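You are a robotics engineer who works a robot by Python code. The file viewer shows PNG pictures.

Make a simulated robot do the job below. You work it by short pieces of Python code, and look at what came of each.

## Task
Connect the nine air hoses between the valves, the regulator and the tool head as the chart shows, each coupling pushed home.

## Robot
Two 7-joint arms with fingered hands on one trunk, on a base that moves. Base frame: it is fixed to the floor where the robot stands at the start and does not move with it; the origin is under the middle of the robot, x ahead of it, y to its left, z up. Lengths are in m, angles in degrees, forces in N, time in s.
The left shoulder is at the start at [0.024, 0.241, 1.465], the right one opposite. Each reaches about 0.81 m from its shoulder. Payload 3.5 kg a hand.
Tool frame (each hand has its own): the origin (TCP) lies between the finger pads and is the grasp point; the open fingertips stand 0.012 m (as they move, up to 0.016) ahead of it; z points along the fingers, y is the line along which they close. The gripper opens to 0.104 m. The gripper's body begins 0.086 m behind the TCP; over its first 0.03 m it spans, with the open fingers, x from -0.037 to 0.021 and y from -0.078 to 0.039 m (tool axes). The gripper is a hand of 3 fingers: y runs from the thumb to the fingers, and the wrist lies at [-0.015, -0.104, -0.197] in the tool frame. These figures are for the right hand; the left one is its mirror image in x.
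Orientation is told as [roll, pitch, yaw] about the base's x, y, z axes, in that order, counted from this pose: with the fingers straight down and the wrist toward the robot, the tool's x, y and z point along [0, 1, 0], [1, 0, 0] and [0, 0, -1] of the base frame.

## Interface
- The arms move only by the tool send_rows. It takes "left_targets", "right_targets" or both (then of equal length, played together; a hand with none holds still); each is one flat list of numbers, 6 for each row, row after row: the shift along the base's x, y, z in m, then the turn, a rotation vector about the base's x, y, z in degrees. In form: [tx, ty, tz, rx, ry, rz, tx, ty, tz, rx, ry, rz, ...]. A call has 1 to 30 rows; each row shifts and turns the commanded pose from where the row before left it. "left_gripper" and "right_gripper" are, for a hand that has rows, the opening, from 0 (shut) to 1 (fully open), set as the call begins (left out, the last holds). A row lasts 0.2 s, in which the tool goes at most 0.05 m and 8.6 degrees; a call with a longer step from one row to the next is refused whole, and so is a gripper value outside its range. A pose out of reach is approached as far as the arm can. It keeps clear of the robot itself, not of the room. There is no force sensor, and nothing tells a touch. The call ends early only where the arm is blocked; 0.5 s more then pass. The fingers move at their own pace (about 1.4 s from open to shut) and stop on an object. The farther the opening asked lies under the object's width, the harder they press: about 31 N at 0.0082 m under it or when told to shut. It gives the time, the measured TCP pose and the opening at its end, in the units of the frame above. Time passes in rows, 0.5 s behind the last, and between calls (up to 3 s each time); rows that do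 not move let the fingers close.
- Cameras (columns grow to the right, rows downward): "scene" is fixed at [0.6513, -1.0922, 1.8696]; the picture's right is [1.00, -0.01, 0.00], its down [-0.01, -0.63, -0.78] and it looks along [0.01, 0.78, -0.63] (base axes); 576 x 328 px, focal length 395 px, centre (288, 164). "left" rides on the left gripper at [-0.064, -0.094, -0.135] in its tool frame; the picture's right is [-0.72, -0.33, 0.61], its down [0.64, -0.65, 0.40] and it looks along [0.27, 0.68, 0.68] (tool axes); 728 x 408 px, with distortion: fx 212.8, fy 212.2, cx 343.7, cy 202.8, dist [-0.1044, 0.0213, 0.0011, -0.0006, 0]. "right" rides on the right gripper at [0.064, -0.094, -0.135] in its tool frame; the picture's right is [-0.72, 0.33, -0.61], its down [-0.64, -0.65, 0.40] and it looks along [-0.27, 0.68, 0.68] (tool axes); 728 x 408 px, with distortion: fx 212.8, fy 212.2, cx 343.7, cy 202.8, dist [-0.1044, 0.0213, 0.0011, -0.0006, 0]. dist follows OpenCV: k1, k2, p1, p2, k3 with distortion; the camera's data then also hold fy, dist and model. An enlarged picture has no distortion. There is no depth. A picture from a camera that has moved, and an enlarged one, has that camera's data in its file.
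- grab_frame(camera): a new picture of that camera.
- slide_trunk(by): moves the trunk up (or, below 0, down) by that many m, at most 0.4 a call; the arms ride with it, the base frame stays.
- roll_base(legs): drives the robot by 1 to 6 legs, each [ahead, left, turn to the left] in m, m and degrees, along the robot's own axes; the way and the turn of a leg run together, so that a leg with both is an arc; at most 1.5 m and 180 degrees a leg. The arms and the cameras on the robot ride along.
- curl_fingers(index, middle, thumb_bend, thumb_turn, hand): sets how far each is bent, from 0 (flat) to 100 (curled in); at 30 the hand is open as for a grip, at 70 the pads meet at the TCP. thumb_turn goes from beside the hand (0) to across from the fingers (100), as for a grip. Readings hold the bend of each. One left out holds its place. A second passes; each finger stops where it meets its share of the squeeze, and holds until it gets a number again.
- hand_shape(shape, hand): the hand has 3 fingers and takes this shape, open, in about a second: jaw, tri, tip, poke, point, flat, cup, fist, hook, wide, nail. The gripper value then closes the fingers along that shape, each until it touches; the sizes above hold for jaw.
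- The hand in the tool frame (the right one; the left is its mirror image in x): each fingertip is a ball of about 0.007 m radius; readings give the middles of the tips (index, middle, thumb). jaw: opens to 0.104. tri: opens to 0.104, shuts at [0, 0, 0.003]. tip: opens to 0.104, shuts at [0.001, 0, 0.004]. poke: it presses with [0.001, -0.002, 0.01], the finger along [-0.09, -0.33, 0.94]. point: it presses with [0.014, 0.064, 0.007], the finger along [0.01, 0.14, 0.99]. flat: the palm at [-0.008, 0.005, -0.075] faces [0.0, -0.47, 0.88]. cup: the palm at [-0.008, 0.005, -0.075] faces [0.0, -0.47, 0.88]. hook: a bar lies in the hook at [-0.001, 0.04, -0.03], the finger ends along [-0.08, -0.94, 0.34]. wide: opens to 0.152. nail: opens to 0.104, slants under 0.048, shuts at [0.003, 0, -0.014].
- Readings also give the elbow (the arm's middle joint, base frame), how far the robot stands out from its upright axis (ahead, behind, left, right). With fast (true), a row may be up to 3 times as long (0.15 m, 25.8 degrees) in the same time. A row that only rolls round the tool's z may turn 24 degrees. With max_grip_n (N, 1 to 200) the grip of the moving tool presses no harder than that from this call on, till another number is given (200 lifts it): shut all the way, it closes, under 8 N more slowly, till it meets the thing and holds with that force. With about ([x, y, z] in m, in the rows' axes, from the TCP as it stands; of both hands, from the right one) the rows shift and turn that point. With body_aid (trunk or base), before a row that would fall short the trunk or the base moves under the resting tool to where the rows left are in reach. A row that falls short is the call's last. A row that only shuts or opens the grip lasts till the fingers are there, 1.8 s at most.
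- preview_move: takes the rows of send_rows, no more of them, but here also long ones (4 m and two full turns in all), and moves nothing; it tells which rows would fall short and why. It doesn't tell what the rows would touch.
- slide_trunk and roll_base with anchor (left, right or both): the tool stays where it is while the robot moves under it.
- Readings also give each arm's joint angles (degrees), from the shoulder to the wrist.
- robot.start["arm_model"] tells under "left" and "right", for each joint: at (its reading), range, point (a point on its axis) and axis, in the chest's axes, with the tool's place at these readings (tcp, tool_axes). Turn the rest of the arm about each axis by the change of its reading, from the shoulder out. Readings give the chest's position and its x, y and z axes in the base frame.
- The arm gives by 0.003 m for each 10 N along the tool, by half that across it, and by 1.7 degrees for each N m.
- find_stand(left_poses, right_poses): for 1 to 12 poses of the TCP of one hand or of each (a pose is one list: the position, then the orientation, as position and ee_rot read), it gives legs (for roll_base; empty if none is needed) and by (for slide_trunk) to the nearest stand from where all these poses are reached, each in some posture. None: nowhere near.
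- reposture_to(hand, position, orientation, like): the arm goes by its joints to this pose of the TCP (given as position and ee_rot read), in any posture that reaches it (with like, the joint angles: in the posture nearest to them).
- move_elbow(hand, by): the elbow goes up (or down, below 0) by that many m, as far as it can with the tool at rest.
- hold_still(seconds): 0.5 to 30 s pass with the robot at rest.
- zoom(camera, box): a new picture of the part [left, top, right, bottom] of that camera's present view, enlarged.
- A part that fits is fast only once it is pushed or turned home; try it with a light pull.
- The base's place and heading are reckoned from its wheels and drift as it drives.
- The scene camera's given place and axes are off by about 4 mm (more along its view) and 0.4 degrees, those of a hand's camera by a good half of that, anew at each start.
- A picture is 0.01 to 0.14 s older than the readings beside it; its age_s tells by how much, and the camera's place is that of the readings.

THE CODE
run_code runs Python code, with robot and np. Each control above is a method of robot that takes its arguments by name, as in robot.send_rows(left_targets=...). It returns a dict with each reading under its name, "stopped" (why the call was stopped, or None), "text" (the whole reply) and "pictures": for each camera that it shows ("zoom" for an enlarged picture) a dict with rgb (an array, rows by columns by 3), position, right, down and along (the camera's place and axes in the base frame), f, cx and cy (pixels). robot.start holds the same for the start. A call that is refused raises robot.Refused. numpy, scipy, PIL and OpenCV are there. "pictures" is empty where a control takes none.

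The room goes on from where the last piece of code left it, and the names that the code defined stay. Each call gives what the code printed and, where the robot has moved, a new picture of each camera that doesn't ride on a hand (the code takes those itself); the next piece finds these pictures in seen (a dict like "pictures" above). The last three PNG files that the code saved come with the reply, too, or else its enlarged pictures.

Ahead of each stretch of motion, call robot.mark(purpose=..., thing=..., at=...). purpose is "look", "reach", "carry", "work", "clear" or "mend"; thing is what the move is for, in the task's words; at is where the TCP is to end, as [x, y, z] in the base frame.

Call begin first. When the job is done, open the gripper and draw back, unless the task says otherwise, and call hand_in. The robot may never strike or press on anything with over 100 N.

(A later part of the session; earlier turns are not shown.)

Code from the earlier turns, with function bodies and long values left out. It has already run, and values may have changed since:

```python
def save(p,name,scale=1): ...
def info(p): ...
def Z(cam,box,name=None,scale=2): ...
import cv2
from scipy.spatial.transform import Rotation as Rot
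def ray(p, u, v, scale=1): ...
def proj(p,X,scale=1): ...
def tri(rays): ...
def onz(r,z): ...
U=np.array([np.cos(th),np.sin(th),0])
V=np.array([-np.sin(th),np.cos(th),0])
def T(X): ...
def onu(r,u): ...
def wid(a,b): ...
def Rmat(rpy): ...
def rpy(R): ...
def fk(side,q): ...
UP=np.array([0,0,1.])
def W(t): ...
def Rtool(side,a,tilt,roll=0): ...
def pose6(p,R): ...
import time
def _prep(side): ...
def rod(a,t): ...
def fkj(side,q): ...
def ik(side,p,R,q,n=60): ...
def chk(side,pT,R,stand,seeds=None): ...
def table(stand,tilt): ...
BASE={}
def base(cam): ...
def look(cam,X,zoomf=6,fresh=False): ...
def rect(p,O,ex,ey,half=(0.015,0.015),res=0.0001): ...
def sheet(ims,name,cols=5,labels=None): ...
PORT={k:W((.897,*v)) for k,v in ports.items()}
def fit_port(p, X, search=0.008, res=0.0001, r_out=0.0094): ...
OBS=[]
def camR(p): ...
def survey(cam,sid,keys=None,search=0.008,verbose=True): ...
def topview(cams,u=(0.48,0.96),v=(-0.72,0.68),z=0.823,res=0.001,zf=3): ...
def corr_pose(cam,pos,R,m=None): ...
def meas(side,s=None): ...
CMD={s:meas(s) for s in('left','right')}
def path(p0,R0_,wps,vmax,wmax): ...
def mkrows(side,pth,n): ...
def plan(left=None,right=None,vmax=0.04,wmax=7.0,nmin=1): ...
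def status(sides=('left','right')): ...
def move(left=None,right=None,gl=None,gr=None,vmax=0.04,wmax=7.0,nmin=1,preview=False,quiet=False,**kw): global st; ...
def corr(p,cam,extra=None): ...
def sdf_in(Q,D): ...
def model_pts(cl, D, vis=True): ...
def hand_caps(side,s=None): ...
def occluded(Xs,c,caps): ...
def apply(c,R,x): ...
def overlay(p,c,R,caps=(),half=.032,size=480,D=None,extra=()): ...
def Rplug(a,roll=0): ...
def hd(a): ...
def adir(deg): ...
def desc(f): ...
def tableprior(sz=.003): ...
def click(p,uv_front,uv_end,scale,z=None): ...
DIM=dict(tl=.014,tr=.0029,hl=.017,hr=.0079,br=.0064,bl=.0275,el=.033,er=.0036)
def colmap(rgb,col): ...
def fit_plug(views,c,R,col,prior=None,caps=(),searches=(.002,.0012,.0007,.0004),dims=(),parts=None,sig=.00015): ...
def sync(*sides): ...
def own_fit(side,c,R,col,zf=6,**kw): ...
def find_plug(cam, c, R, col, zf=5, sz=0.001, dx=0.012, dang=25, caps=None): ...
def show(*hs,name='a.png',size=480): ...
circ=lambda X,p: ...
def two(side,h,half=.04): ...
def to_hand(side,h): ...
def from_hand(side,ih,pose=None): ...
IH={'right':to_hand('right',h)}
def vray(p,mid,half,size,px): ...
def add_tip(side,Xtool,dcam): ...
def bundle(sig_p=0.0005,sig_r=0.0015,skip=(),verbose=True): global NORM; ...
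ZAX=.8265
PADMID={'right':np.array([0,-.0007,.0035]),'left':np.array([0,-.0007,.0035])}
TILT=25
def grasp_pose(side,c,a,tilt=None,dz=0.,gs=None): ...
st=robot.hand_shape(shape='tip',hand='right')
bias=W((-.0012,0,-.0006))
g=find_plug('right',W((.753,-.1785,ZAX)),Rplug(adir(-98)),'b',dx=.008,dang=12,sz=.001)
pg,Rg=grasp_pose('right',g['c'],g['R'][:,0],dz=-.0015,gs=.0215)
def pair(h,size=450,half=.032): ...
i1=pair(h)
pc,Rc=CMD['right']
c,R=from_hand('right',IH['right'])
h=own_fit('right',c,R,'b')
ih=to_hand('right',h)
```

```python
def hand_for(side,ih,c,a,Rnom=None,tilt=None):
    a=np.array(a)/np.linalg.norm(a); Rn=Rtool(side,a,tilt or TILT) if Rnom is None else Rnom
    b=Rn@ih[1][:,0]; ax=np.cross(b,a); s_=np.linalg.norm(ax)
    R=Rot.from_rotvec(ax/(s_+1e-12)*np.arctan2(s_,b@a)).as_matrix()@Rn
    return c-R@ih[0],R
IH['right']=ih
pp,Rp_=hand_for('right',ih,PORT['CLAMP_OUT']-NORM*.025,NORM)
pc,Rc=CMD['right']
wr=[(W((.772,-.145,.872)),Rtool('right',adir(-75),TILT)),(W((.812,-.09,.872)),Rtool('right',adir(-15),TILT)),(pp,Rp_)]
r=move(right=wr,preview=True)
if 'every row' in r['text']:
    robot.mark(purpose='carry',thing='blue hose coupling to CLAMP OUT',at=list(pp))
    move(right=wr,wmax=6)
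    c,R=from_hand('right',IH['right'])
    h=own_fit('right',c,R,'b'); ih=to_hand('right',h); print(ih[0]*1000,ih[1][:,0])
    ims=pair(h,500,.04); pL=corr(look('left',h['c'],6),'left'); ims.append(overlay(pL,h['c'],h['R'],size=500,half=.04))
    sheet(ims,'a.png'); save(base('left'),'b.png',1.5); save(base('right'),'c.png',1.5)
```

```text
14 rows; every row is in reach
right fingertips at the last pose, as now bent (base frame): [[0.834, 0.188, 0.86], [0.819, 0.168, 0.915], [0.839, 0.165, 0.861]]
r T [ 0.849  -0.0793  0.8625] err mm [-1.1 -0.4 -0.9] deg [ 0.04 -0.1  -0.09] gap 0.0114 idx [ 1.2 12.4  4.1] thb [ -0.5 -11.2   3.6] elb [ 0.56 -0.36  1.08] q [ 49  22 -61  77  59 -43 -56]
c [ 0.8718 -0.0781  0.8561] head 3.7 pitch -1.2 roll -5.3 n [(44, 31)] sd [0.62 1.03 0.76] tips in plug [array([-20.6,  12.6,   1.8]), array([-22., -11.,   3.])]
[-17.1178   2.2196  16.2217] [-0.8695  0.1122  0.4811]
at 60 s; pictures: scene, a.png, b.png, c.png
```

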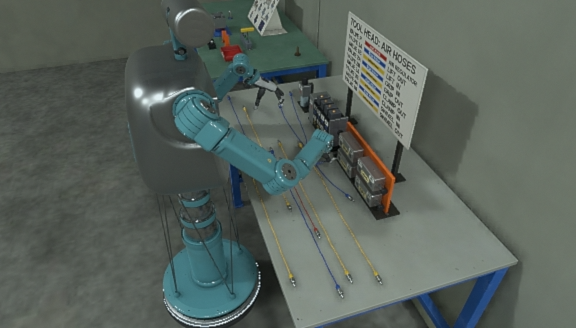

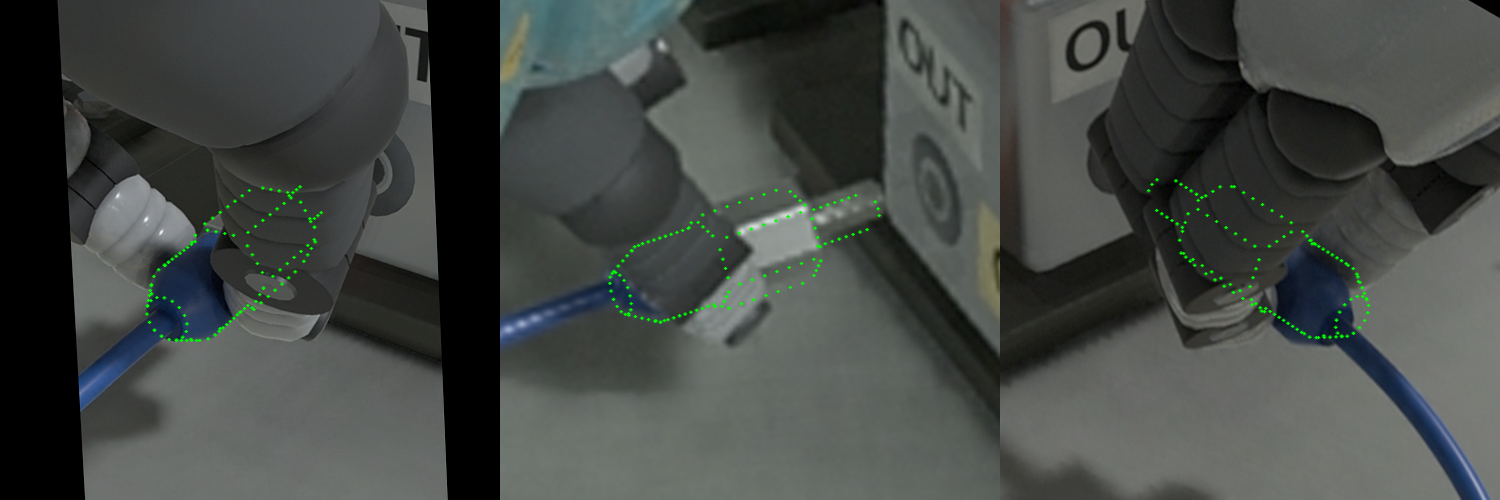

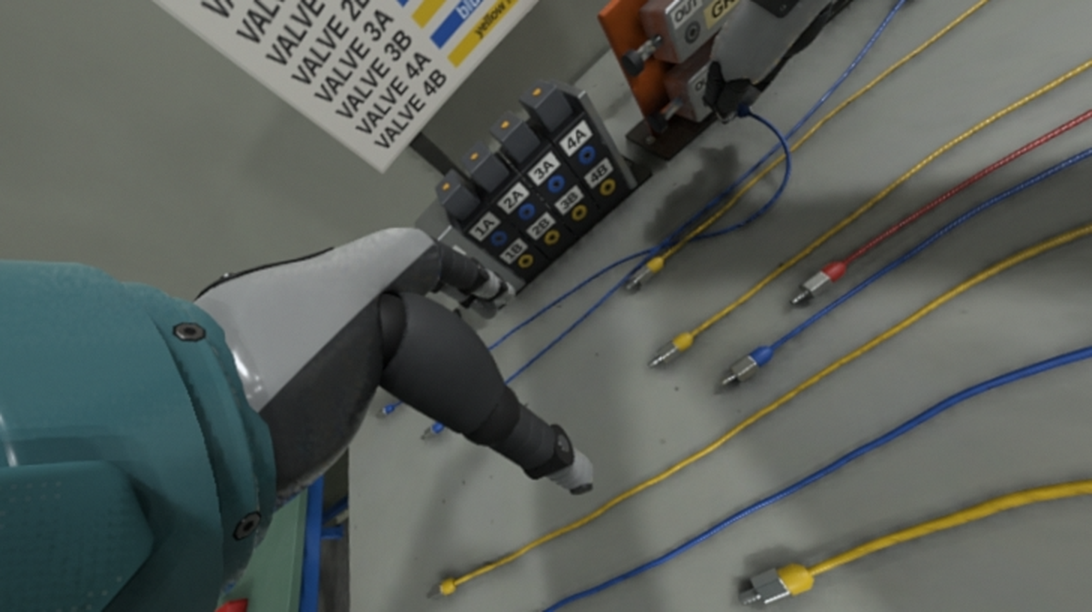

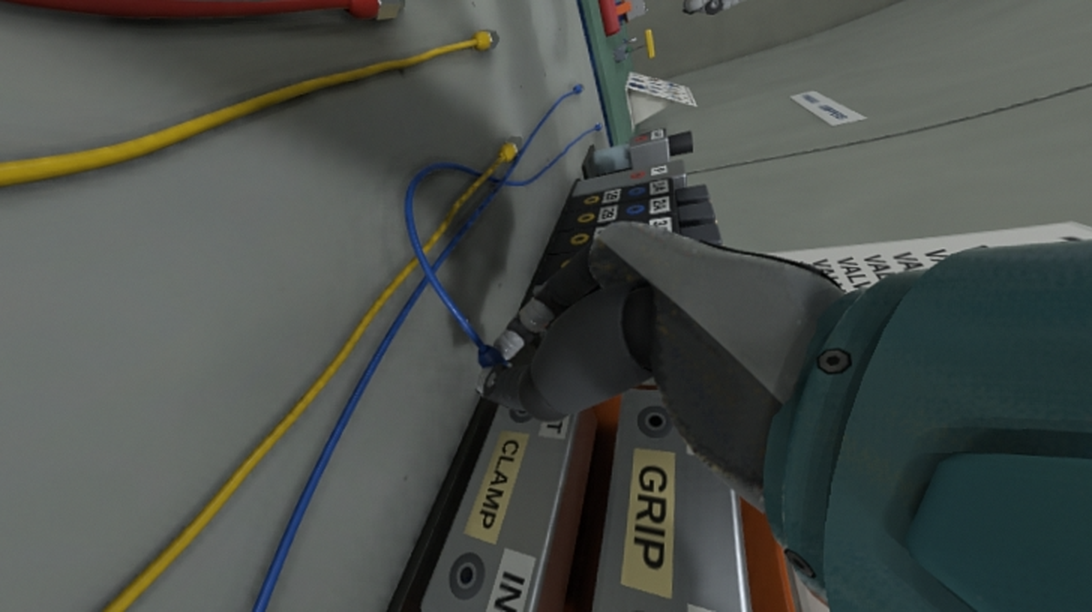

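```python
DONE=set()
def survey(cam,sid,keys=None,search=0.004,verbose=True,caps=None):
    b=base(cam); out=[]; n=0
    caps=hand_caps('left')+hand_caps('right')
    OBS[:]=[o for o in OBS if not(o[0]==sid and o[1]==cam)]
    for k in keys or PORT:
        if k in DONE: continue
        X=PORT[k]; dv=b['position']-X
        if abs(dv@U)/np.linalg.norm(dv)<0.2: continue
        p=look(cam,X)
        if p is None: continue
        q=corr(p,cam)
        if np.linalg.norm(proj(q,X+UP*.01)-proj(q,X))>90: p=look(cam,X,3.5); q=corr(p,cam)
        Xc,sc,inl,r=fit_port(q,X,search)
        ok=sc>0.25 and inl>(0.45 if cam=='scene' else .6) and abs(r-.0094)<.0005 and np.linalg.norm(Xc-X)<search*1.1
        if ok:
            d=camR(q).T@(Xc-q['position']); OBS.append((sid,cam,np.array(p['position']),camR(p),k,d/np.linalg.norm(d))); n+=1
            out.append('%s%s'%(k,(T(Xc-X)[1:]*1000).round(1)))
    if verbose: print(cam,sid,' '.join(out))
    return n
survey('left','s8');survey('right','s8');survey('scene','sc2')
t0=time.time(); SN=bundle(); print(time.time()-t0,{k:(np.r_[v[:3]*1000,np.degrees(v[3:])]).round(2) for k,v in SN.items() if k[0]=='s8'})
def views_for(c,R,sid,cams=('left','right','scene')):
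    vs=[]
    for cam in cams:
        p=look(cam,c-R[:,0]*.008,6)
        if p is not None: vs.append(corr(p,cam,SN.get((sid,cam))))
    return vs
def holering(k,r=.0035): return np.array([PORT[k]+r*(np.cos(a)*np.cross(UP,NORM)+np.sin(a)*UP) for a in np.linspace(0,6.28,16)])
def report(f,k):
    a=f['R'][:,0]; tip=f['c']+a*DIM['tl']; d=tip-PORT[k]; Lt=np.cross(UP,NORM)
    J=np.hstack([np.eye(3),-np.array([[0,-a[2],a[1]],[a[2],0,-a[0]],[-a[1],a[0],0]])*DIM['tl']]); Ct=J@f['C'][:6,:6]@J.T
    print('%s: tip gap %.1f lateral %.2f up %.2f (sd %.2f %.2f) yaw %.1f pitch %.1f n %s'%(k,-d@NORM*1e3,d@Lt*1e3,d[2]*1e3,np.sqrt(Lt@Ct@Lt)*1e3,np.sqrt(Ct[2,2])*1e3,hd(a)-hd(NORM),np.degrees(np.arcsin(a[2])),f['n']))
vs=views_for(h['c'],h['R'],'s8'); caps=hand_caps('right')
f=fit_plug(vs,h['c'],h['R'],'b',caps=caps); report(f,'CLAMP_OUT')
sheet([overlay(q,f['c'],f['R'],caps,size=560,half=.04,extra=[holering('CLAMP_OUT'),holering('CLAMP_OUT',.0094)]) for q in vs],'a.png')
```

```text
left s8 1A[0.3 0.6] 2A[0.2 0.6] 3A[0.3 0.6] 4A[0.3 0.6] 1B[0.3 0.5] 2B[0.3 0.7] 3B[0.3 0.7] 4B[0.4 0.7] GRIP_OUT[0.4 0.2]
right s8 P[-2.9  1.4] 1A[-2.9  1.1] 2A[-2.8  1. ] 1B[-2.8  1.5] 2B[-2.5  1.4] 3B[-2.2  1.3] GRIP_OUT[-1.9 -0.2] CLAMP_IN[-1.2 -0.1]
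scene sc2 AIR[-0.1 -0.4] P[-0.8  0.2] 1A[-0.5  0.2] 1B[-0.6  0.4] GRIP_OUT[-0.1 -0. ] GRIP_IN[-0.1  0.1] SWIVEL_OUT[-0.1  0.1] SWIVEL_IN[-0.1  0.2] CLAMP_OUT[-0. -0.] CLAMP_IN[0. 0.] LIFT_OUT[0.  0.2] LIFT_IN[-0.1  0.2]
rms 0.41 u0,yaw [-0.0003 -0.0039] 4B [0.897  0.0715 0.8582] LO [ 0.8957 -0.2507  0.858 ]
left [-0.94  1.71 -1.23] [-0.084  0.187 -0.259] sd [0.92 0.76 0.98]
right [1.24 2.76 2.89] [-0.029  0.24  -0.194] sd [0.58 0.4  0.55]
0.5921370983123779 {('s8', 'left'): array([ 0.08,  0.04,  0.08,  0.  ,  0.04, -0.02]), ('s8', 'right'): array([ 0.17, -0.23, -0.11, -0.03, -0.11, -0.09])}
CLAMP_OUT: tip gap 9.5 lateral 1.14 up 1.22 (sd 0.41 0.38) yaw -1.1 pitch 4.9 n [(30, 23), (45, 36), (47, 28)]
at 60 s; pictures: a.png
```

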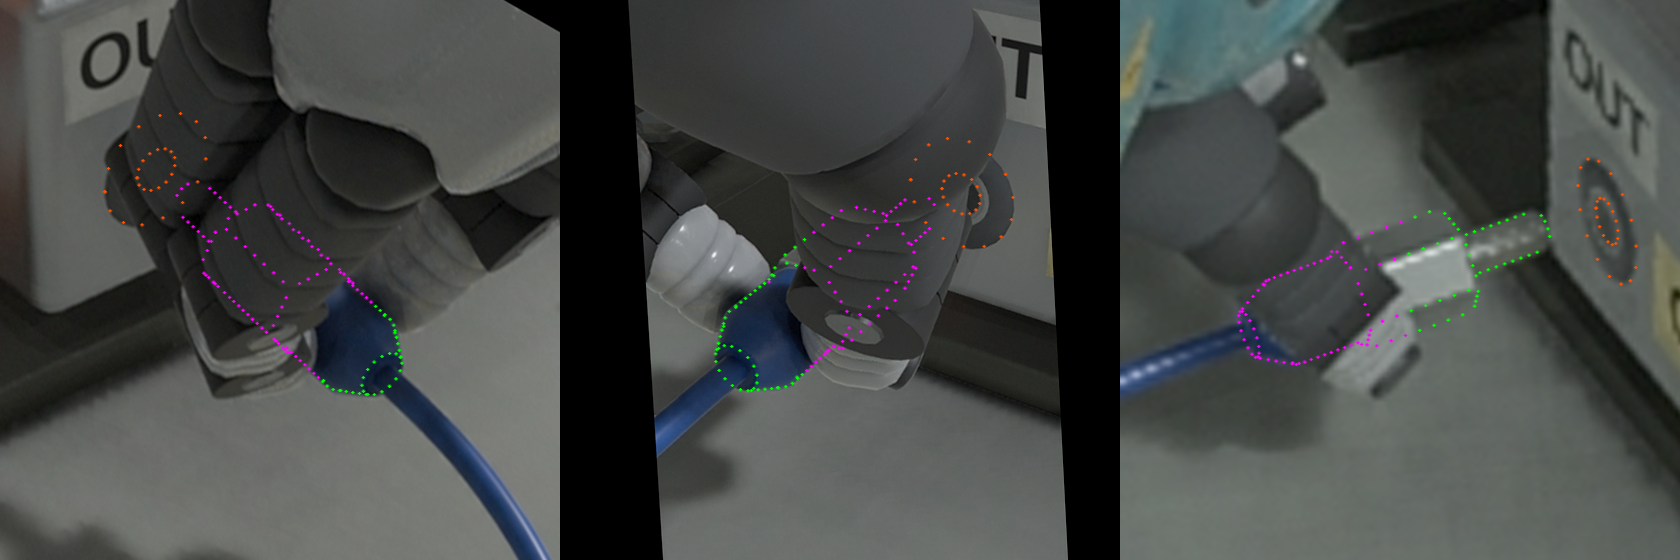

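```python
def align_to(side,f,k,gap,fr=1.0,off=np.zeros(3)):
    # commanded pose that puts the plug on the port's axis with the tip 'gap' before the face
    a=f['R'][:,0]; ax=np.cross(a,NORM); s_=np.linalg.norm(ax); dR=Rot.from_rotvec(ax/(s_+1e-12)*np.arctan2(s_,a@NORM)*fr).as_matrix()
    tip=f['c']+a*DIM['tl']; tip2=PORT[k]-NORM*gap+off; pc,Rc=CMD[side]
    return (tip2+dR@(pc-tip),dR@Rc),(tip2-dR@a*DIM['tl'],dR@f['R'])
SID=[100]
def measure(side,k,c,R,col,cams=('left','right','scene'),prior=None,name='a.png',size=420,searches=(.002,.0012,.0007,.0004),showit=True):
    global SN
    SID[0]+=1; sid='m%d'%SID[0]
    for cam in cams:
        if cam!='scene': survey(cam,sid,verbose=False)
    SN=bundle(verbose=False)
    vs=views_for(c,R,sid,cams); caps=hand_caps('right')+hand_caps('left')
    f=fit_plug(vs,c,R,col,caps=caps,prior=prior,searches=searches); report(f,k); f['vs']=vs
    f['ims']=[overlay(q,f['c'],f['R'],caps,size=size,half=.036,extra=[holering(k),holering(k,.0094)]) for q in vs]
    if showit: sheet(f['ims'],name)
    return f
tgt,pred=align_to('right',f,'CLAMP_OUT',.0025)
robot.mark(purpose='work',thing='blue hose coupling into CLAMP OUT',at=list(tgt[0]+NORM*.017))
move(right=[tgt],nmin=2)
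f=measure('right','CLAMP_OUT',*pred,'b',size=520)
```

```text
r T [ 0.8566 -0.0809  0.8641] err mm [-1.  -0.2 -1.2] deg [ 0.09 -0.32 -0.11] gap 0.0114 idx [ 1.2 12.4  4.1] thb [ -0.5 -11.2   3.6] elb [ 0.57 -0.35  1.08] q [ 52  20 -61  71  67 -47 -62]
CLAMP_OUT: tip gap 2.7 lateral 1.46 up -1.41 (sd 0.29 0.28) yaw 2.0 pitch -1.3 n [(37, 24), (48, 33), (48, 14)]
at 61 s; pictures: scene, a.png
```

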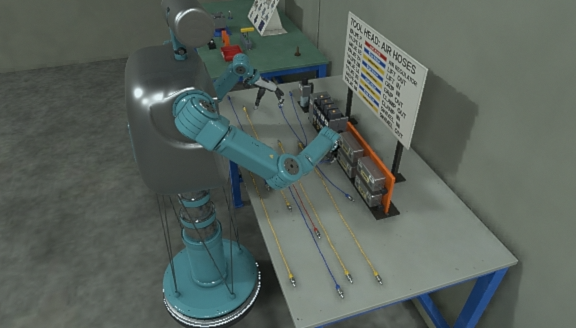

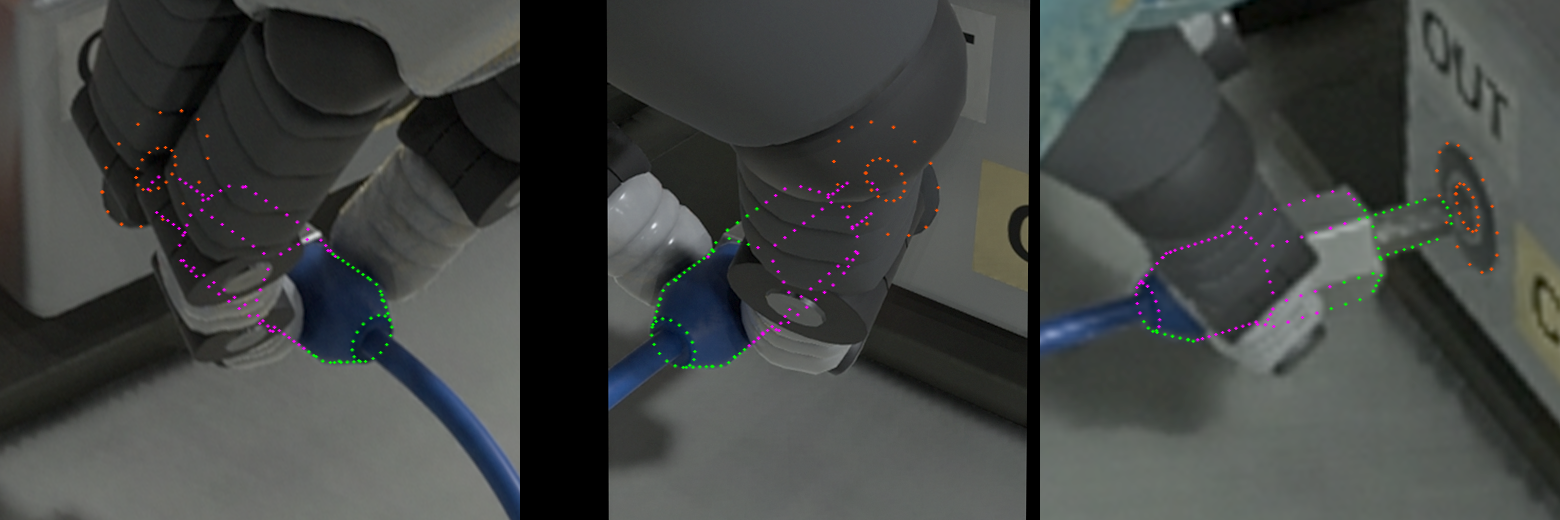

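```python
FRp=f
st=robot.hand_shape(shape='tip',hand='left'); BASE.clear()
gY4=find_plug('left',W((.791,.1195,ZAX)),Rplug(V),'y',dx=.005,dang=6,sz=.001)
GS=.021
pg,Rg=grasp_pose('left',gY4['c'],gY4['R'][:,0])
pa_=pg+W((-.022,.062,.03))
wl=[(pa_+W((-.02,.01,.05)),Rtool('left',V,15)),(pa_,Rg)]
r=move(left=wl,preview=True)
if 'every row' in r['text']:
    robot.mark(purpose='reach',thing='yellow hose coupling',at=list(pg))
    move(left=wl,gl=0.24,nmin=6)
    survey('left','s9'); SN=bundle()
    gY4=find_plug('left',gY4['c'],gY4['R'],'y',dx=.004,dang=6,sz=.001,zf=3.5)
    show(gY4); save(base('left'),'b.png',1.5)
    sheet(topview(['left'],u=(.70,.88),v=(.04,.26),res=.00025,zf=3),'c.png',1)
```

```text
coarse 1.13 c [0.7863 0.1211 0.8281] head 89.8 pitch -2.4 roll -0.1 n [(128, 70)] sd [0.46 0.07 0.66]
5 rows; every row is in reach
left fingertips at the last pose, as now bent (base frame): [[0.736, 0.397, 0.86], [0.681, 0.367, 0.908], [0.624, 0.363, 0.86]]
l T [0.7645 0.162  0.8625] err mm [-0.4  1.4  0.3] deg [0.1  0.2  0.07] gap 0.0251 idx [-0.8 14.1  2.5] thb [ -1.  -17.2   2.3] elb [0.44 0.26 0.99] q [ 20  12 -36 103 -20 -88  25]
left s9 3A[0.2 1. ] 4A[0.  0.9] 2B[0.5 0.8] 3B[0.2 0.7] 4B[0.  0.7]
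rms 0.38 u0,yaw [-0.0013 -0.0031] 4B [0.896  0.0719 0.8587] LO [ 0.895  -0.2501  0.8585]
left [-1.07  2.35 -1.19] [-0.059  0.241 -0.286] sd [0.8  0.64 0.76]
right [1.05 2.73 1.96] [-0.031  0.236 -0.217] sd [0.54 0.37 0.5 ]
coarse 1.20 c [0.7857 0.1196 0.8279] head 91.2 pitch -0.5 roll 0.7 n [(120, 68)] sd [0.27 0.27 0.37]
at 65 s; pictures: scene, a.png, b.png, c.png
```

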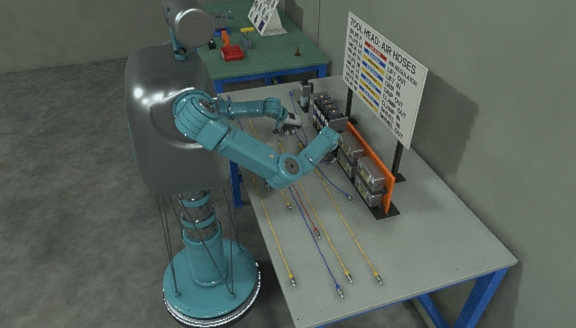

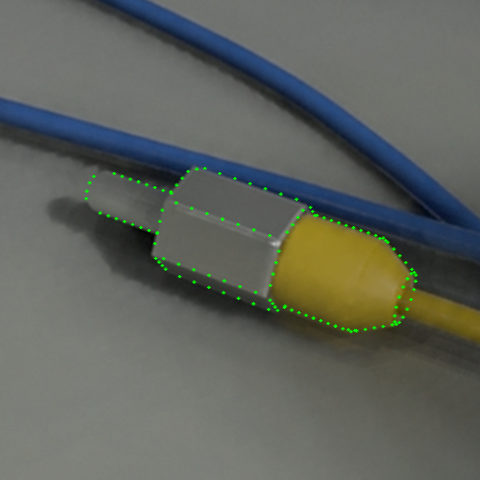

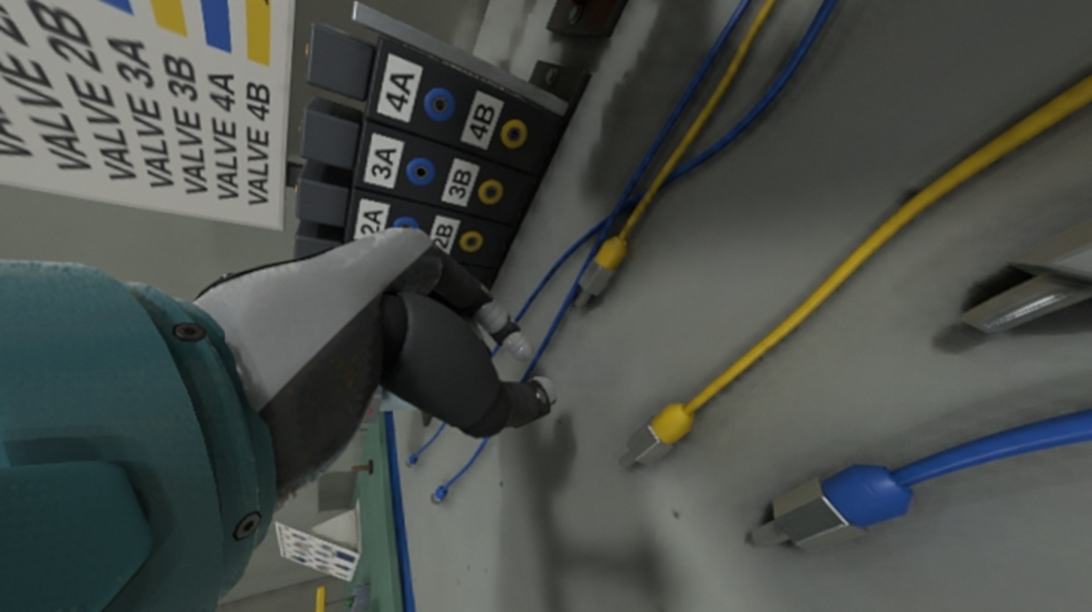

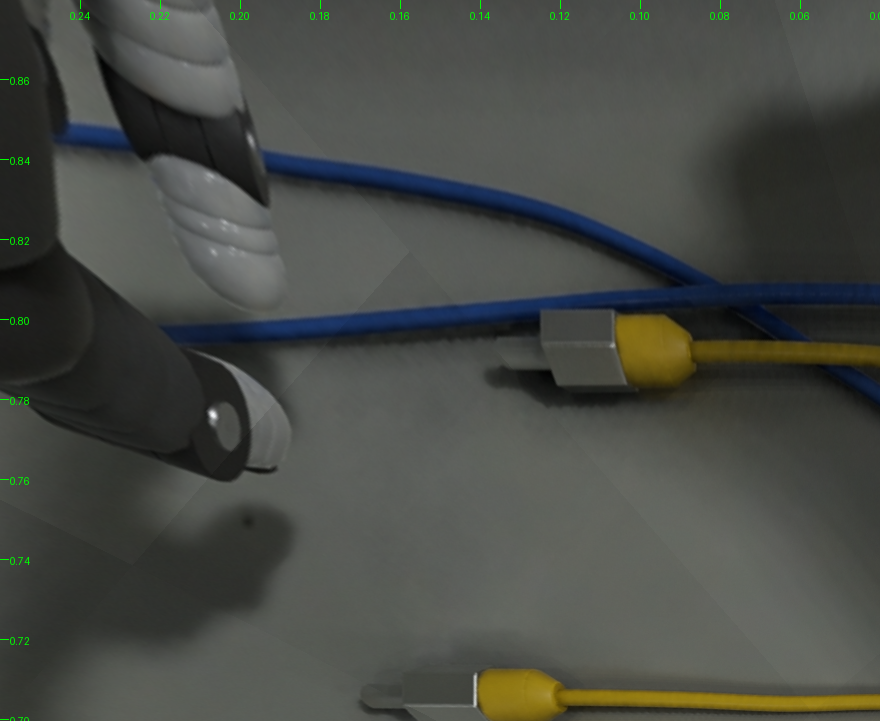

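```python
gY4=find_plug('left',gY4['c'],gY4['R'],'y',dx=.002,dang=3,sz=.0002,zf=3.5)
pg,Rg=grasp_pose('left',gY4['c'],gY4['R'][:,0],dz=-.0012)
biasL=W((-.0003,.001,.0002))
q0=pg-biasL
wl=[(q0+W((-.021,.062,.010)),Rg),(q0+W((-.020,.060,.0025)),Rg),(q0+W((-.002,.047,.0022)),Rg),(q0+W((0,.025,.0022)),Rg),(q0+W((0,.001,.002)),Rg),(q0,Rg)]
move(left=wl,vmax=.012)
h=own_fit('left',gY4['c'],gY4['R'],'y',prior=tableprior(.0003))
sheet(pair(h,500,.04),'a.png')
```

```text
coarse 1.20 c [0.7868 0.1202 0.8267] head 91.3 pitch -0.3 roll 1.2 n [(119, 66)] sd [0.14 0.16 0.18]
l T [0.7877 0.0972 0.8322] err mm [-0.6  0.4  1.4] deg [ 0.1  -0.1  -0.08] gap 0.0231 idx [ 0.  19.   4.1] thb [  0.1 -20.2   3.6] elb [0.47 0.21 1.  ] q [ 26   4 -43  85 -24 -85  34]
c [0.7861 0.1202 0.8263] head 92.1 pitch 0.8 roll 0.1 n [(68, 51)] sd [0.26 0.4  0.25] tips in plug [array([-21.6, -19.7,   2.5]), array([-21.1,  19.5,   2.9])]
at 68 s; pictures: scene, a.png
```

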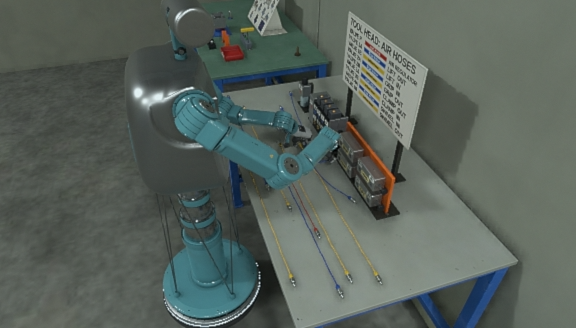

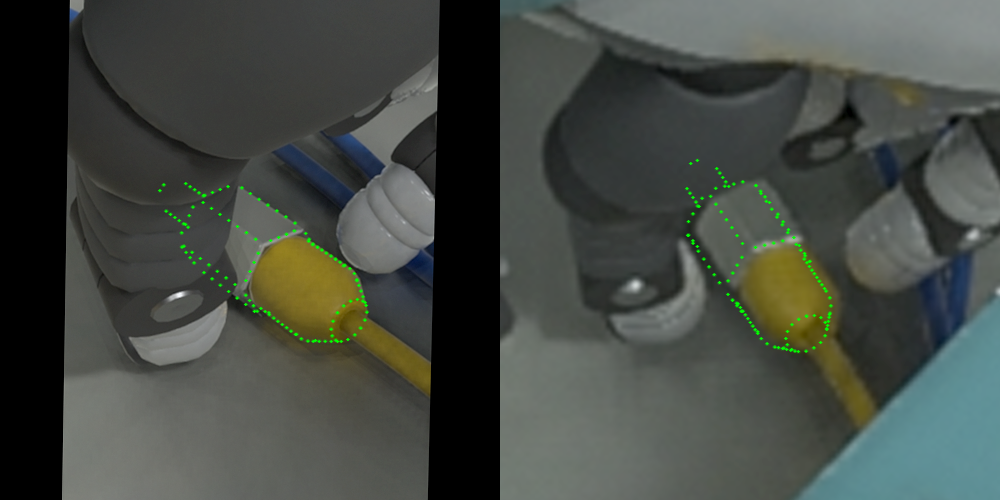

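```python
pc,Rc=CMD['left']
move(left=[(pc,Rc)],gl=0.0,max_grip_n=8)
h0=own_fit('left',h['c'],h['R'],'y',prior=tableprior(.0003)); IH['left']=to_hand('left',h0); print(IH['left'][0]*1000,IH['left'][1][:,0])
pp,Rp_=hand_for('left',IH['left'],PORT['1B']-NORM*.024,NORM)
robot.mark(purpose='carry',thing='yellow hose coupling to valve 1B',at=list(pp))
move(left=[(pc+UP*.016,Rc)],vmax=.008)
h=own_fit('left',*from_hand('left',IH['left']),'y'); ih=to_hand('left',h); print(ih[0]*1000,ih[1][:,0])
sheet([overlay(q['p'],q['c'],q['R'],size=450) for q in(h0,h)],'a.png')
```

```text
l T [0.789  0.0969 0.833 ] err mm [0.7 0.1 2.2] deg [ 0.   -0.2  -0.08] gap 0.0129 idx [-0.7 15.3  4.8] thb [ -0.4 -14.    2.6] elb [0.47 0.21 1.  ] q [ 26   4 -43  85 -24 -85  34]
c [0.787  0.1213 0.8265] head 90.8 pitch 0.0 roll -0.5 n [(41, 27)] sd [0.36 0.55 0.28] tips in plug [array([-23. , -17. ,   1.9]), array([-23.8,  12.3,   3.9])]
[19.4429 -1.5307 16.1851] [0.9064 0.0067 0.4224]
l T [0.7876 0.0971 0.8448] err mm [-0.7  0.3 -2. ] deg [-0.    0.1  -0.08] gap 0.0067 idx [-1.   9.   4.7] thb [ -1.1 -12.1   3.1] elb [0.48 0.21 1.  ] q [ 27   4 -43  88 -23 -88  32]
c [0.785  0.1187 0.84  ] head 88.1 pitch -3.0 roll -2.2 n [(39, 28)] sd [0.92 1.17 1.08] tips in plug [array([-19.9, -12.2,  -0.9]), array([-21.9,   8.8,   0.4])]
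[17.5613 -2.1378 13.5046] [0.8818 0.0533 0.4686]
at 69 s; pictures: scene, a.png
```

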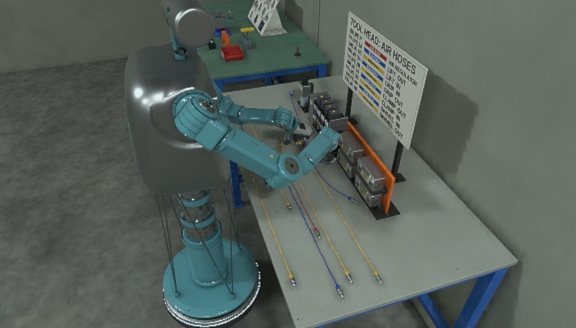

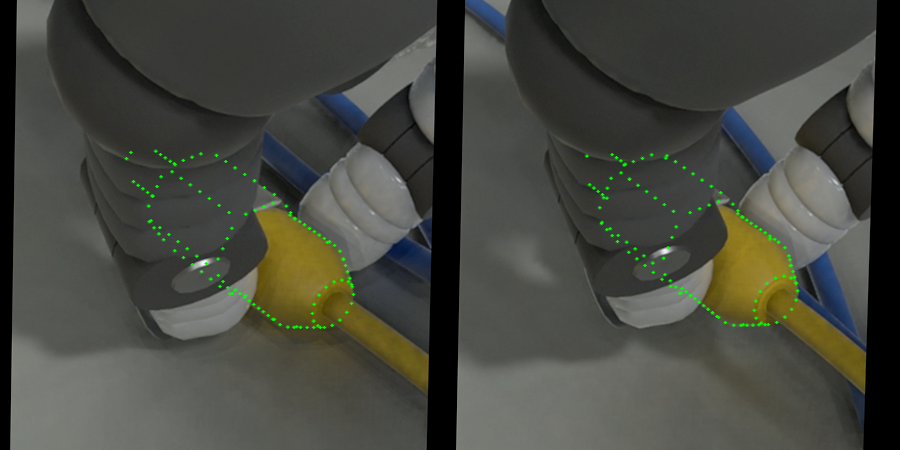

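```python
IH0={'left':(np.array([.0175,-.0012,.0145]),None),'right':(np.array([-.0175,-.0012,.0145]),None)}
def nominal_ih(side,gs=.0215,h_=.002):
    R=Rtool(side,U,TILT); c=PADMID[side]+R.T@(U*gs-UP*h_); return c,R.T@Rplug(U)
IH['left']=nominal_ih('left'); print(IH['left'][0]*1000)
pp,Rp_=hand_for('left',IH['left'],PORT['1B']-NORM*.024,NORM)
wl=[(W((.795,.13,.872)),Rtool('left',adir(70),TILT)),(W((.815,.195,.872)),Rtool('left',adir(15),TILT)),(pp-biasL,Rp_)]
r=move(left=wl,preview=True)
if 'every row' in r['text']:
    move(left=wl,wmax=6.5)
    fL=measure('left','1B',*from_hand('left',IH['left']),'y',showit=False,size=520)
    fR=measure('right','CLAMP_OUT',FRp['c'],FRp['R'],'b',showit=False,size=520)
    sheet(fL['ims']+fR['ims'],'a.png',3)
    save(base('left'),'b.png',1.3)
```

```text
[18.6404 -0.7    14.3989]
14 rows; every row is in reach
left fingertips at the last pose, as now bent (base frame): [[0.753, 0.438, 0.86], [0.734, 0.446, 0.915], [0.747, 0.46, 0.861]]
l T [0.8482 0.206  0.8639] err mm [-1.5  0.2  0.4] deg [-0.1   0.1  -0.22] gap 0.0048 idx [-1.3  9.3  4.6] thb [ -1.1 -12.1   3.1] elb [0.52 0.39 1.1 ] q [ 46  40 -50  73  90 -52 -92]
1B: tip gap 11.8 lateral 1.23 up -2.69 (sd 0.27 0.11) yaw 0.2 pitch 0.2 n [(39, 32), (77, 45), (60, 34)]
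CLAMP_OUT: tip gap 2.7 lateral -0.46 up -0.46 (sd 0.17 0.08) yaw -1.6 pitch -0.2 n [(77, 50), (48, 29), (53, 24)]
at 73 s; pictures: scene, a.png, b.png
```

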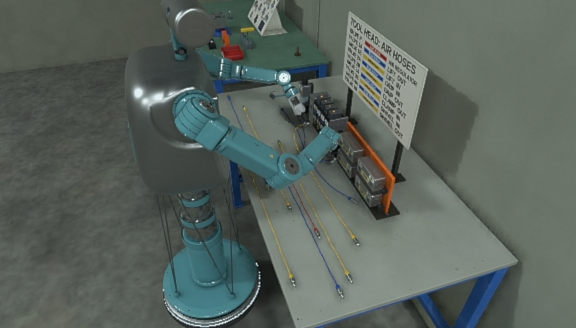

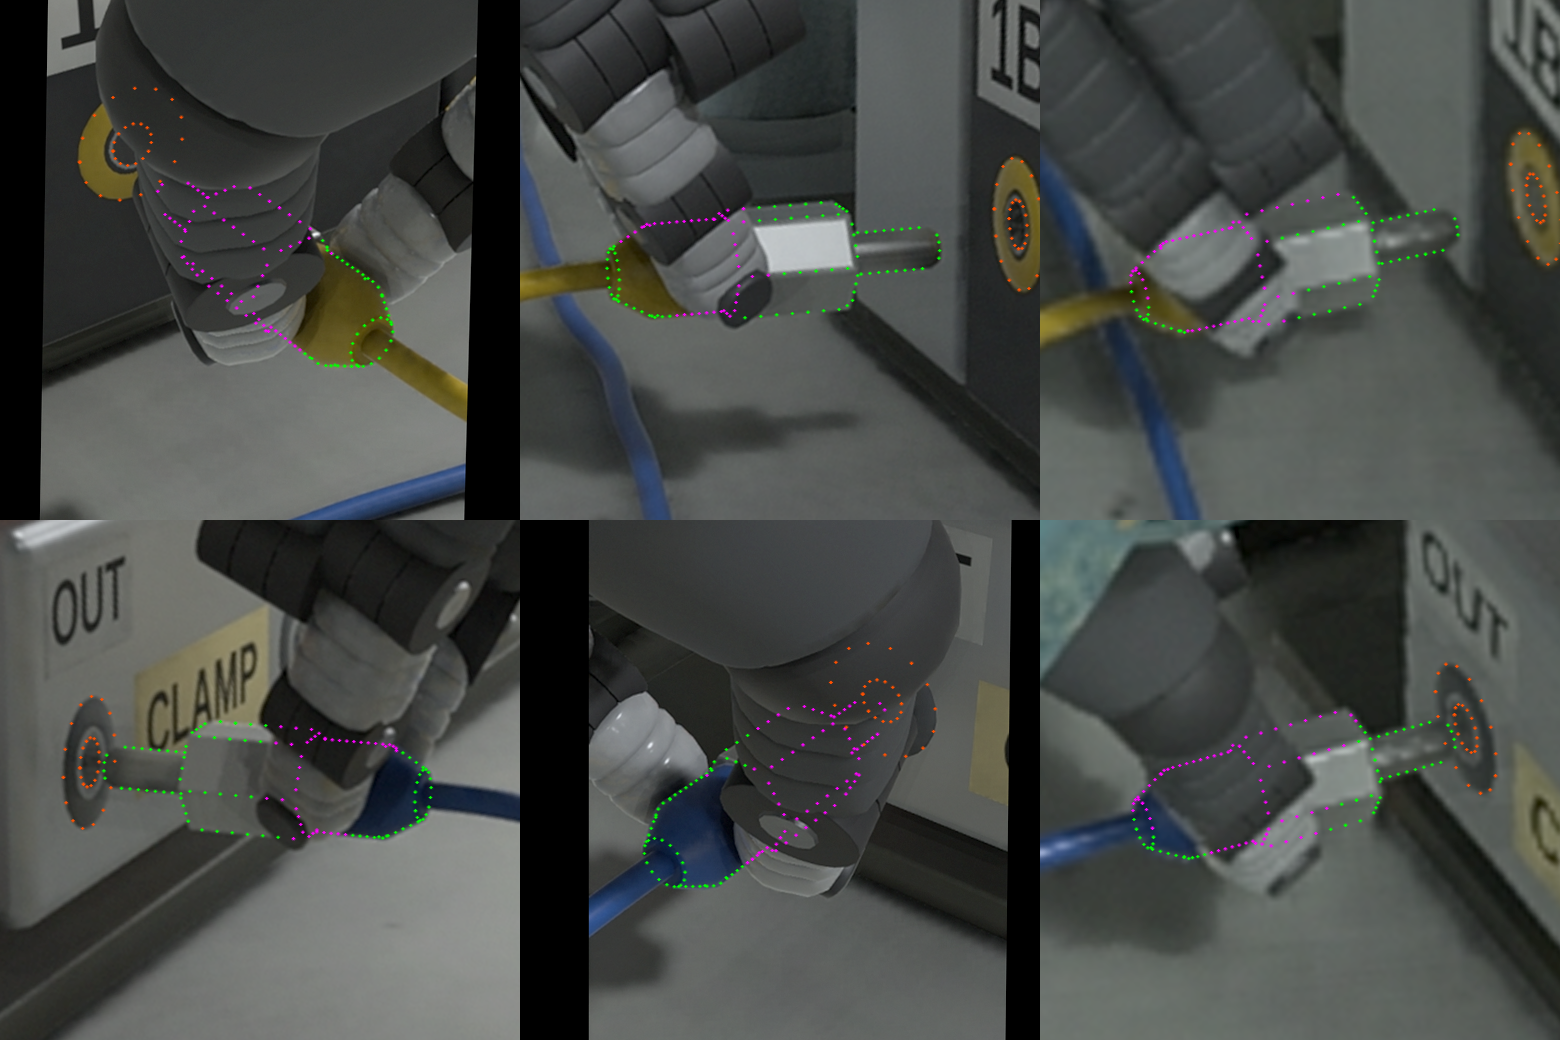

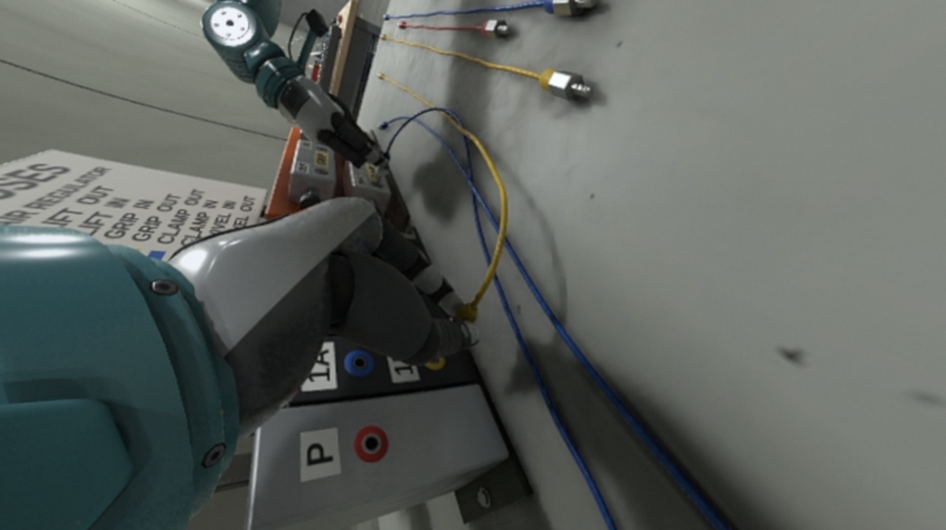

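```python
tR1,_=align_to('right',fR,'CLAMP_OUT',.0015); tR2,predR=align_to('right',fR,'CLAMP_OUT',-.006)
tL,predL=align_to('left',fL,'1B',.0025)
robot.mark(purpose='work',thing='blue hose coupling into CLAMP OUT, yellow into 1B',at=list(tR2[0]+NORM*.008))
move(left=[tL],right=[tR1,tR2],vmax=.003,wmax=2)
fL=measure('left','1B',*predL,'y',showit=False,size=450)
fR=measure('right','CLAMP_OUT',*predR,'b',showit=False,size=450)
sheet(fL['ims']+fR['ims'],'a.png',3)
```

```text
l T [0.857  0.2059 0.8671] err mm [-2.1  1.6  0.6] deg [-0.2  -0.11  0.24] gap 0.0048 idx [-1.3  9.3  4.6] thb [ -1.1 -12.1   3.1] elb [0.52 0.38 1.1 ] q [ 47  39 -50  70  90 -53 -93]
r T [ 0.8644 -0.0817  0.8654] err mm [-1.8 -0.3 -0.2] deg [ 0.1  -0.01 -0.21] gap 0.0097 idx [ 0.3 11.1  4. ] thb [  2.1 -12.1   2.9] elb [ 0.57 -0.35  1.09] q [ 53  19 -60  67  70 -48 -67]
1B: tip gap 1.9 lateral 0.68 up -0.44 (sd 0.29 0.12) yaw 0.6 pitch 0.5 n [(38, 26), (83, 40), (63, 35)]
CLAMP_OUT: tip gap -3.4 lateral -0.09 up -0.01 (sd 0.17 0.09) yaw 1.5 pitch 1.0 n [(77, 49), (45, 35), (48, 24)]
at 74 s; pictures: scene, a.png
```

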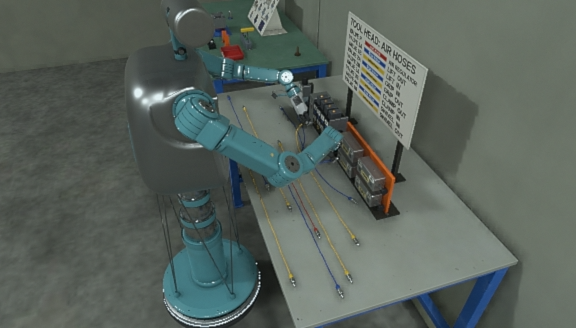

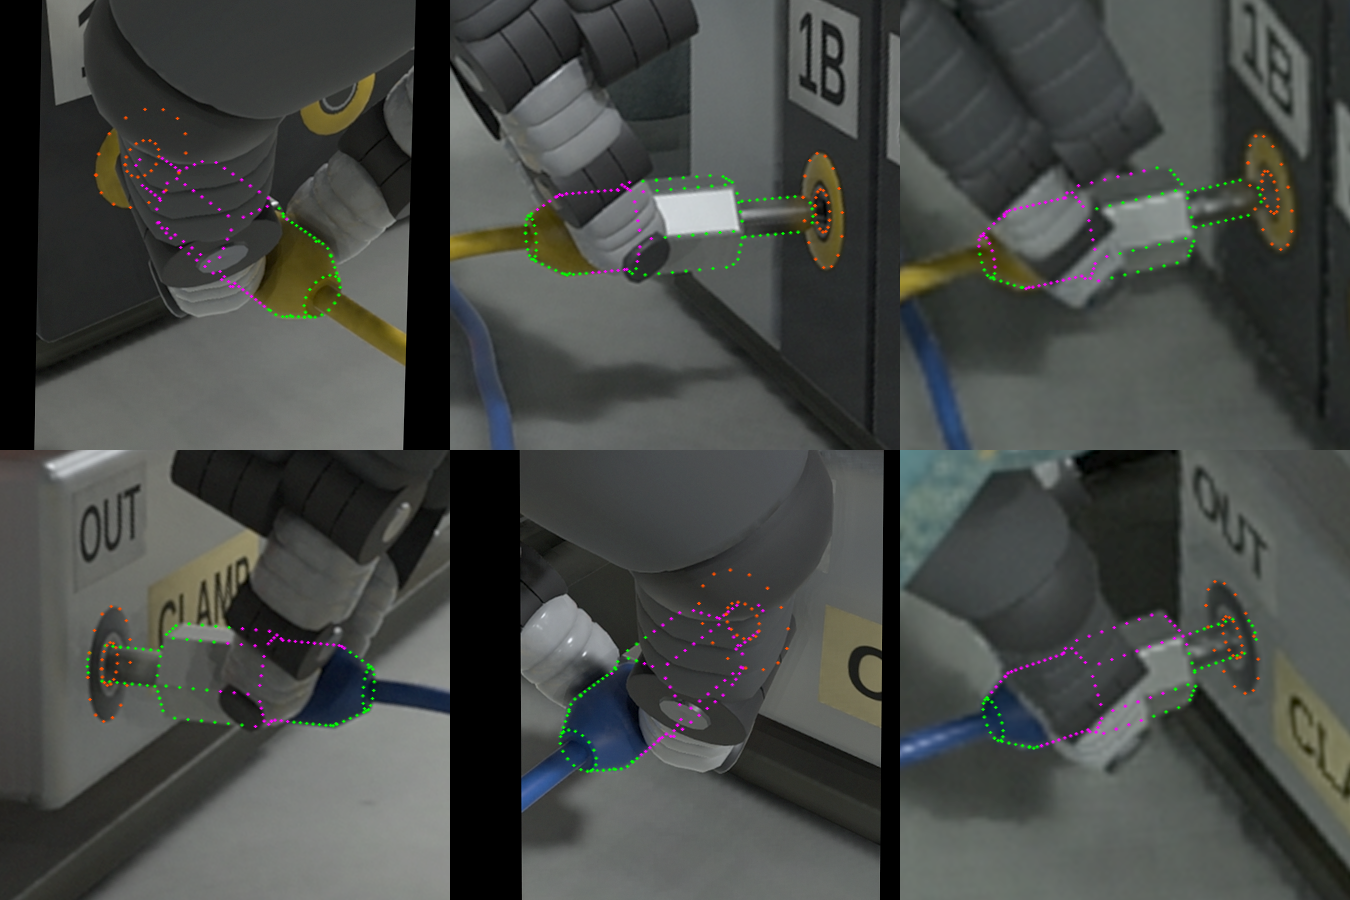

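```python
pc,Rc=CMD['right']
move(right=[(pc+NORM*.001,Rc)],gr=0.0,max_grip_n=16,nmin=2)
tL1,_=align_to('left',fL,'1B',.001); tL2,predL=align_to('left',fL,'1B',-.0045)
move(left=[tL1,tL2],right=[(pc+NORM*.011,Rc)],vmax=.003,wmax=2)
def measure_in(side,k,col,depth,R,**kw):
    # the tip is in the hole: scan the depth along the axis, then fit
    best=None; caps=hand_caps('right')+hand_caps('left')
    vs=views_for(PORT[k]-NORM*(.014-depth),R,None,('left','right'))
    for d in np.arange(max(depth-.012,-.004),min(depth+.004,.016),.0005):
        c=PORT[k]-NORM*(DIM['tl']-d); sc=0
        for p in vs:
            if '_c'+col not in p: p['_c'+col]=cv2.GaussianBlur(colmap(p['rgb'],col),(0,0),1.)
            P,Tn,part,v=model_pts(R.T@(p['position']-c),DIM); X=c+P@R.T; m=v&np.isin(part,['taper'])&~occluded(X,p['position'],caps)
            if m.sum()==0: continue
            a_=proj(p,X[m]+R[:,0]*.0012).reshape(-1,2).astype(np.float32);b_=proj(p,X[m]-R[:,0]*.0012).reshape(-1,2).astype(np.float32)
            sc+=(cv2.remap(p['_c'+col],a_[None,:,0],a_[None,:,1],1)-cv2.remap(p['_c'+col],b_[None,:,0],b_[None,:,1],1)).sum()
        if best is None or sc>best[0]: best=(sc,c)
    return measure(side,k,best[1],R,col,**kw)
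fL=measure_in('left','1B','y',.004,predL[1],showit=False,size=450)
fR=measure_in('right','CLAMP_OUT','b',.013,predR[1],showit=False,size=450)
sheet(fL['ims']+fR['ims'],'a.png',3)
```

```text
r T [ 0.8663 -0.0817  0.867 ] err mm [-1.  -0.4  1.4] deg [ 0.1  -0.21 -0.31] gap 0.0002 idx [1.3 7.6 4.1] thb [-0.5 -5.9  3.9] elb [ 0.57 -0.34  1.09] q [ 53  19 -60  67  70 -48 -67]
l T [0.8627 0.2046 0.8675] err mm [-3.   0.7  0.2] deg [ 0.    0.03 -0.16] gap 0.0048 idx [-1.3  9.3  4.6] thb [ -1.1 -12.1   3.1] elb [0.53 0.37 1.11] q [ 49  37 -50  66  91 -54 -95]
r T [ 0.8757 -0.082   0.8656] err mm [-1.5 -0.6 -0. ] deg [ 0.1  -0.21 -0.31] gap 0.0002 idx [0.6 4.9 4.2] thb [-0.3 -3.8  3. ] elb [ 0.58 -0.34  1.1 ] q [ 54  17 -60  63  72 -48 -70]
1B: tip gap -3.2 lateral 0.78 up -0.30 (sd 0.29 0.12) yaw 2.7 pitch -0.2 n [(39, 22), (83, 37), (60, 28)]
CLAMP_OUT: tip gap -7.2 lateral 4.25 up 0.73 (sd 1.01 0.39) yaw 9.6 pitch 1.1 n [(98, 11), (50, 5), (45, 3)]
at 76 s; pictures: scene, a.png
```

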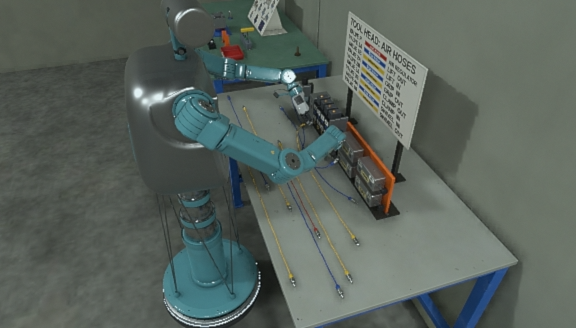

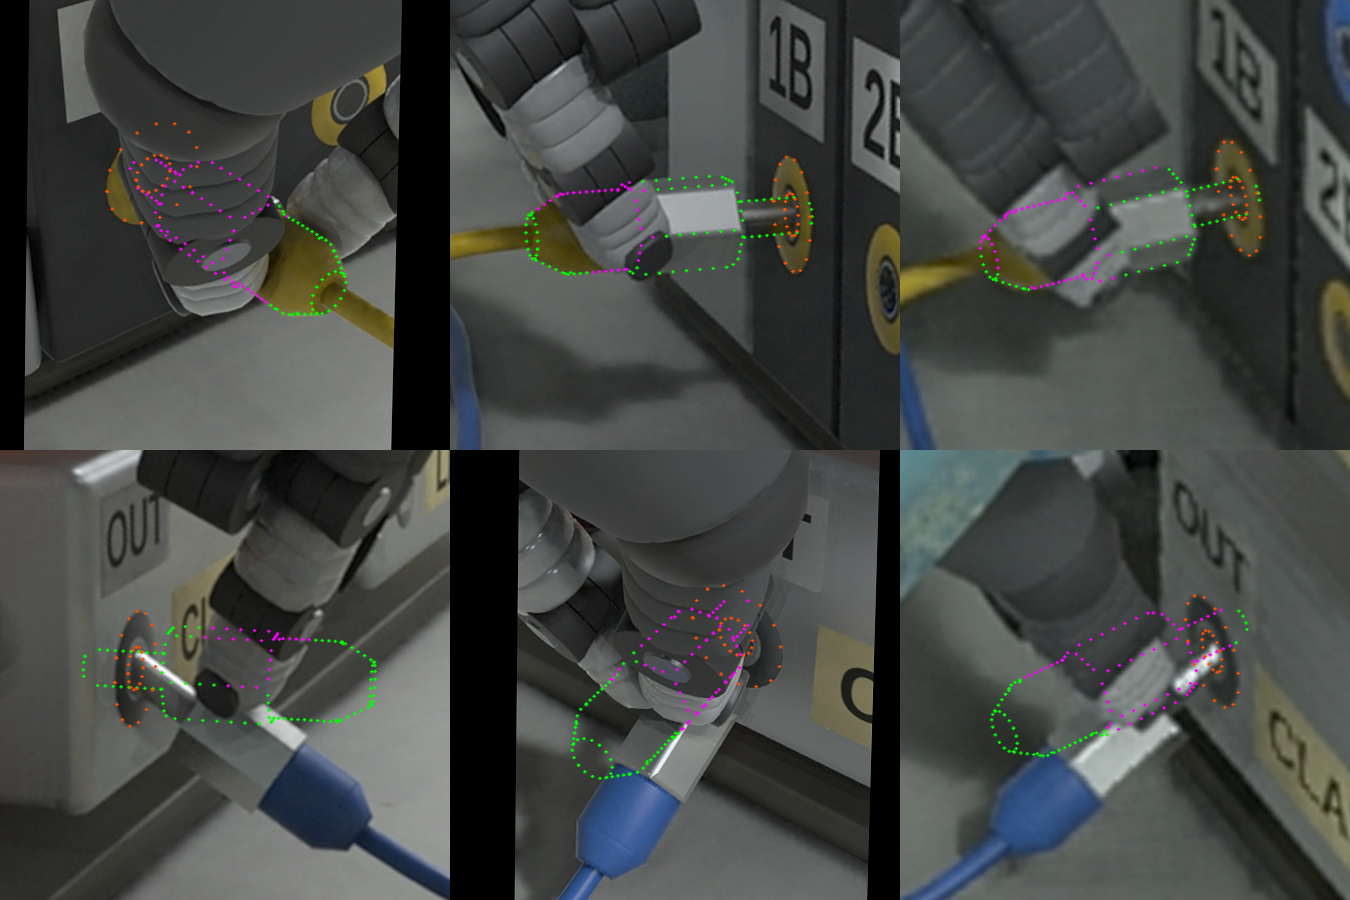

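```python
robot.mark(purpose='work',thing='yellow hose coupling into 1B',at=list(CMD['left'][0]+NORM*.012))
pc,Rc=CMD['left']
move(left=[(pc+NORM*.005-V*.0003,Rc)],vmax=.0025)
fL=measure_in('left','1B','y',.008,predL[1],size=450)
```

```text
l T [0.8688 0.2044 0.8682] err mm [-1.9  0.8  0.9] deg [ 0.   -0.07 -0.16] gap 0.0 idx [-2.5  4.6  3.9] thb [-0.2 -5.8  2.8] elb [0.54 0.37 1.11] q [ 49  36 -50  64  91 -55 -96]
1B: tip gap 5.2 lateral -3.35 up 0.43 (sd 0.67 0.31) yaw -8.0 pitch -1.0 n [(66, 5), (91, 10), (81, 7)]
at 77 s; pictures: scene, a.png
```

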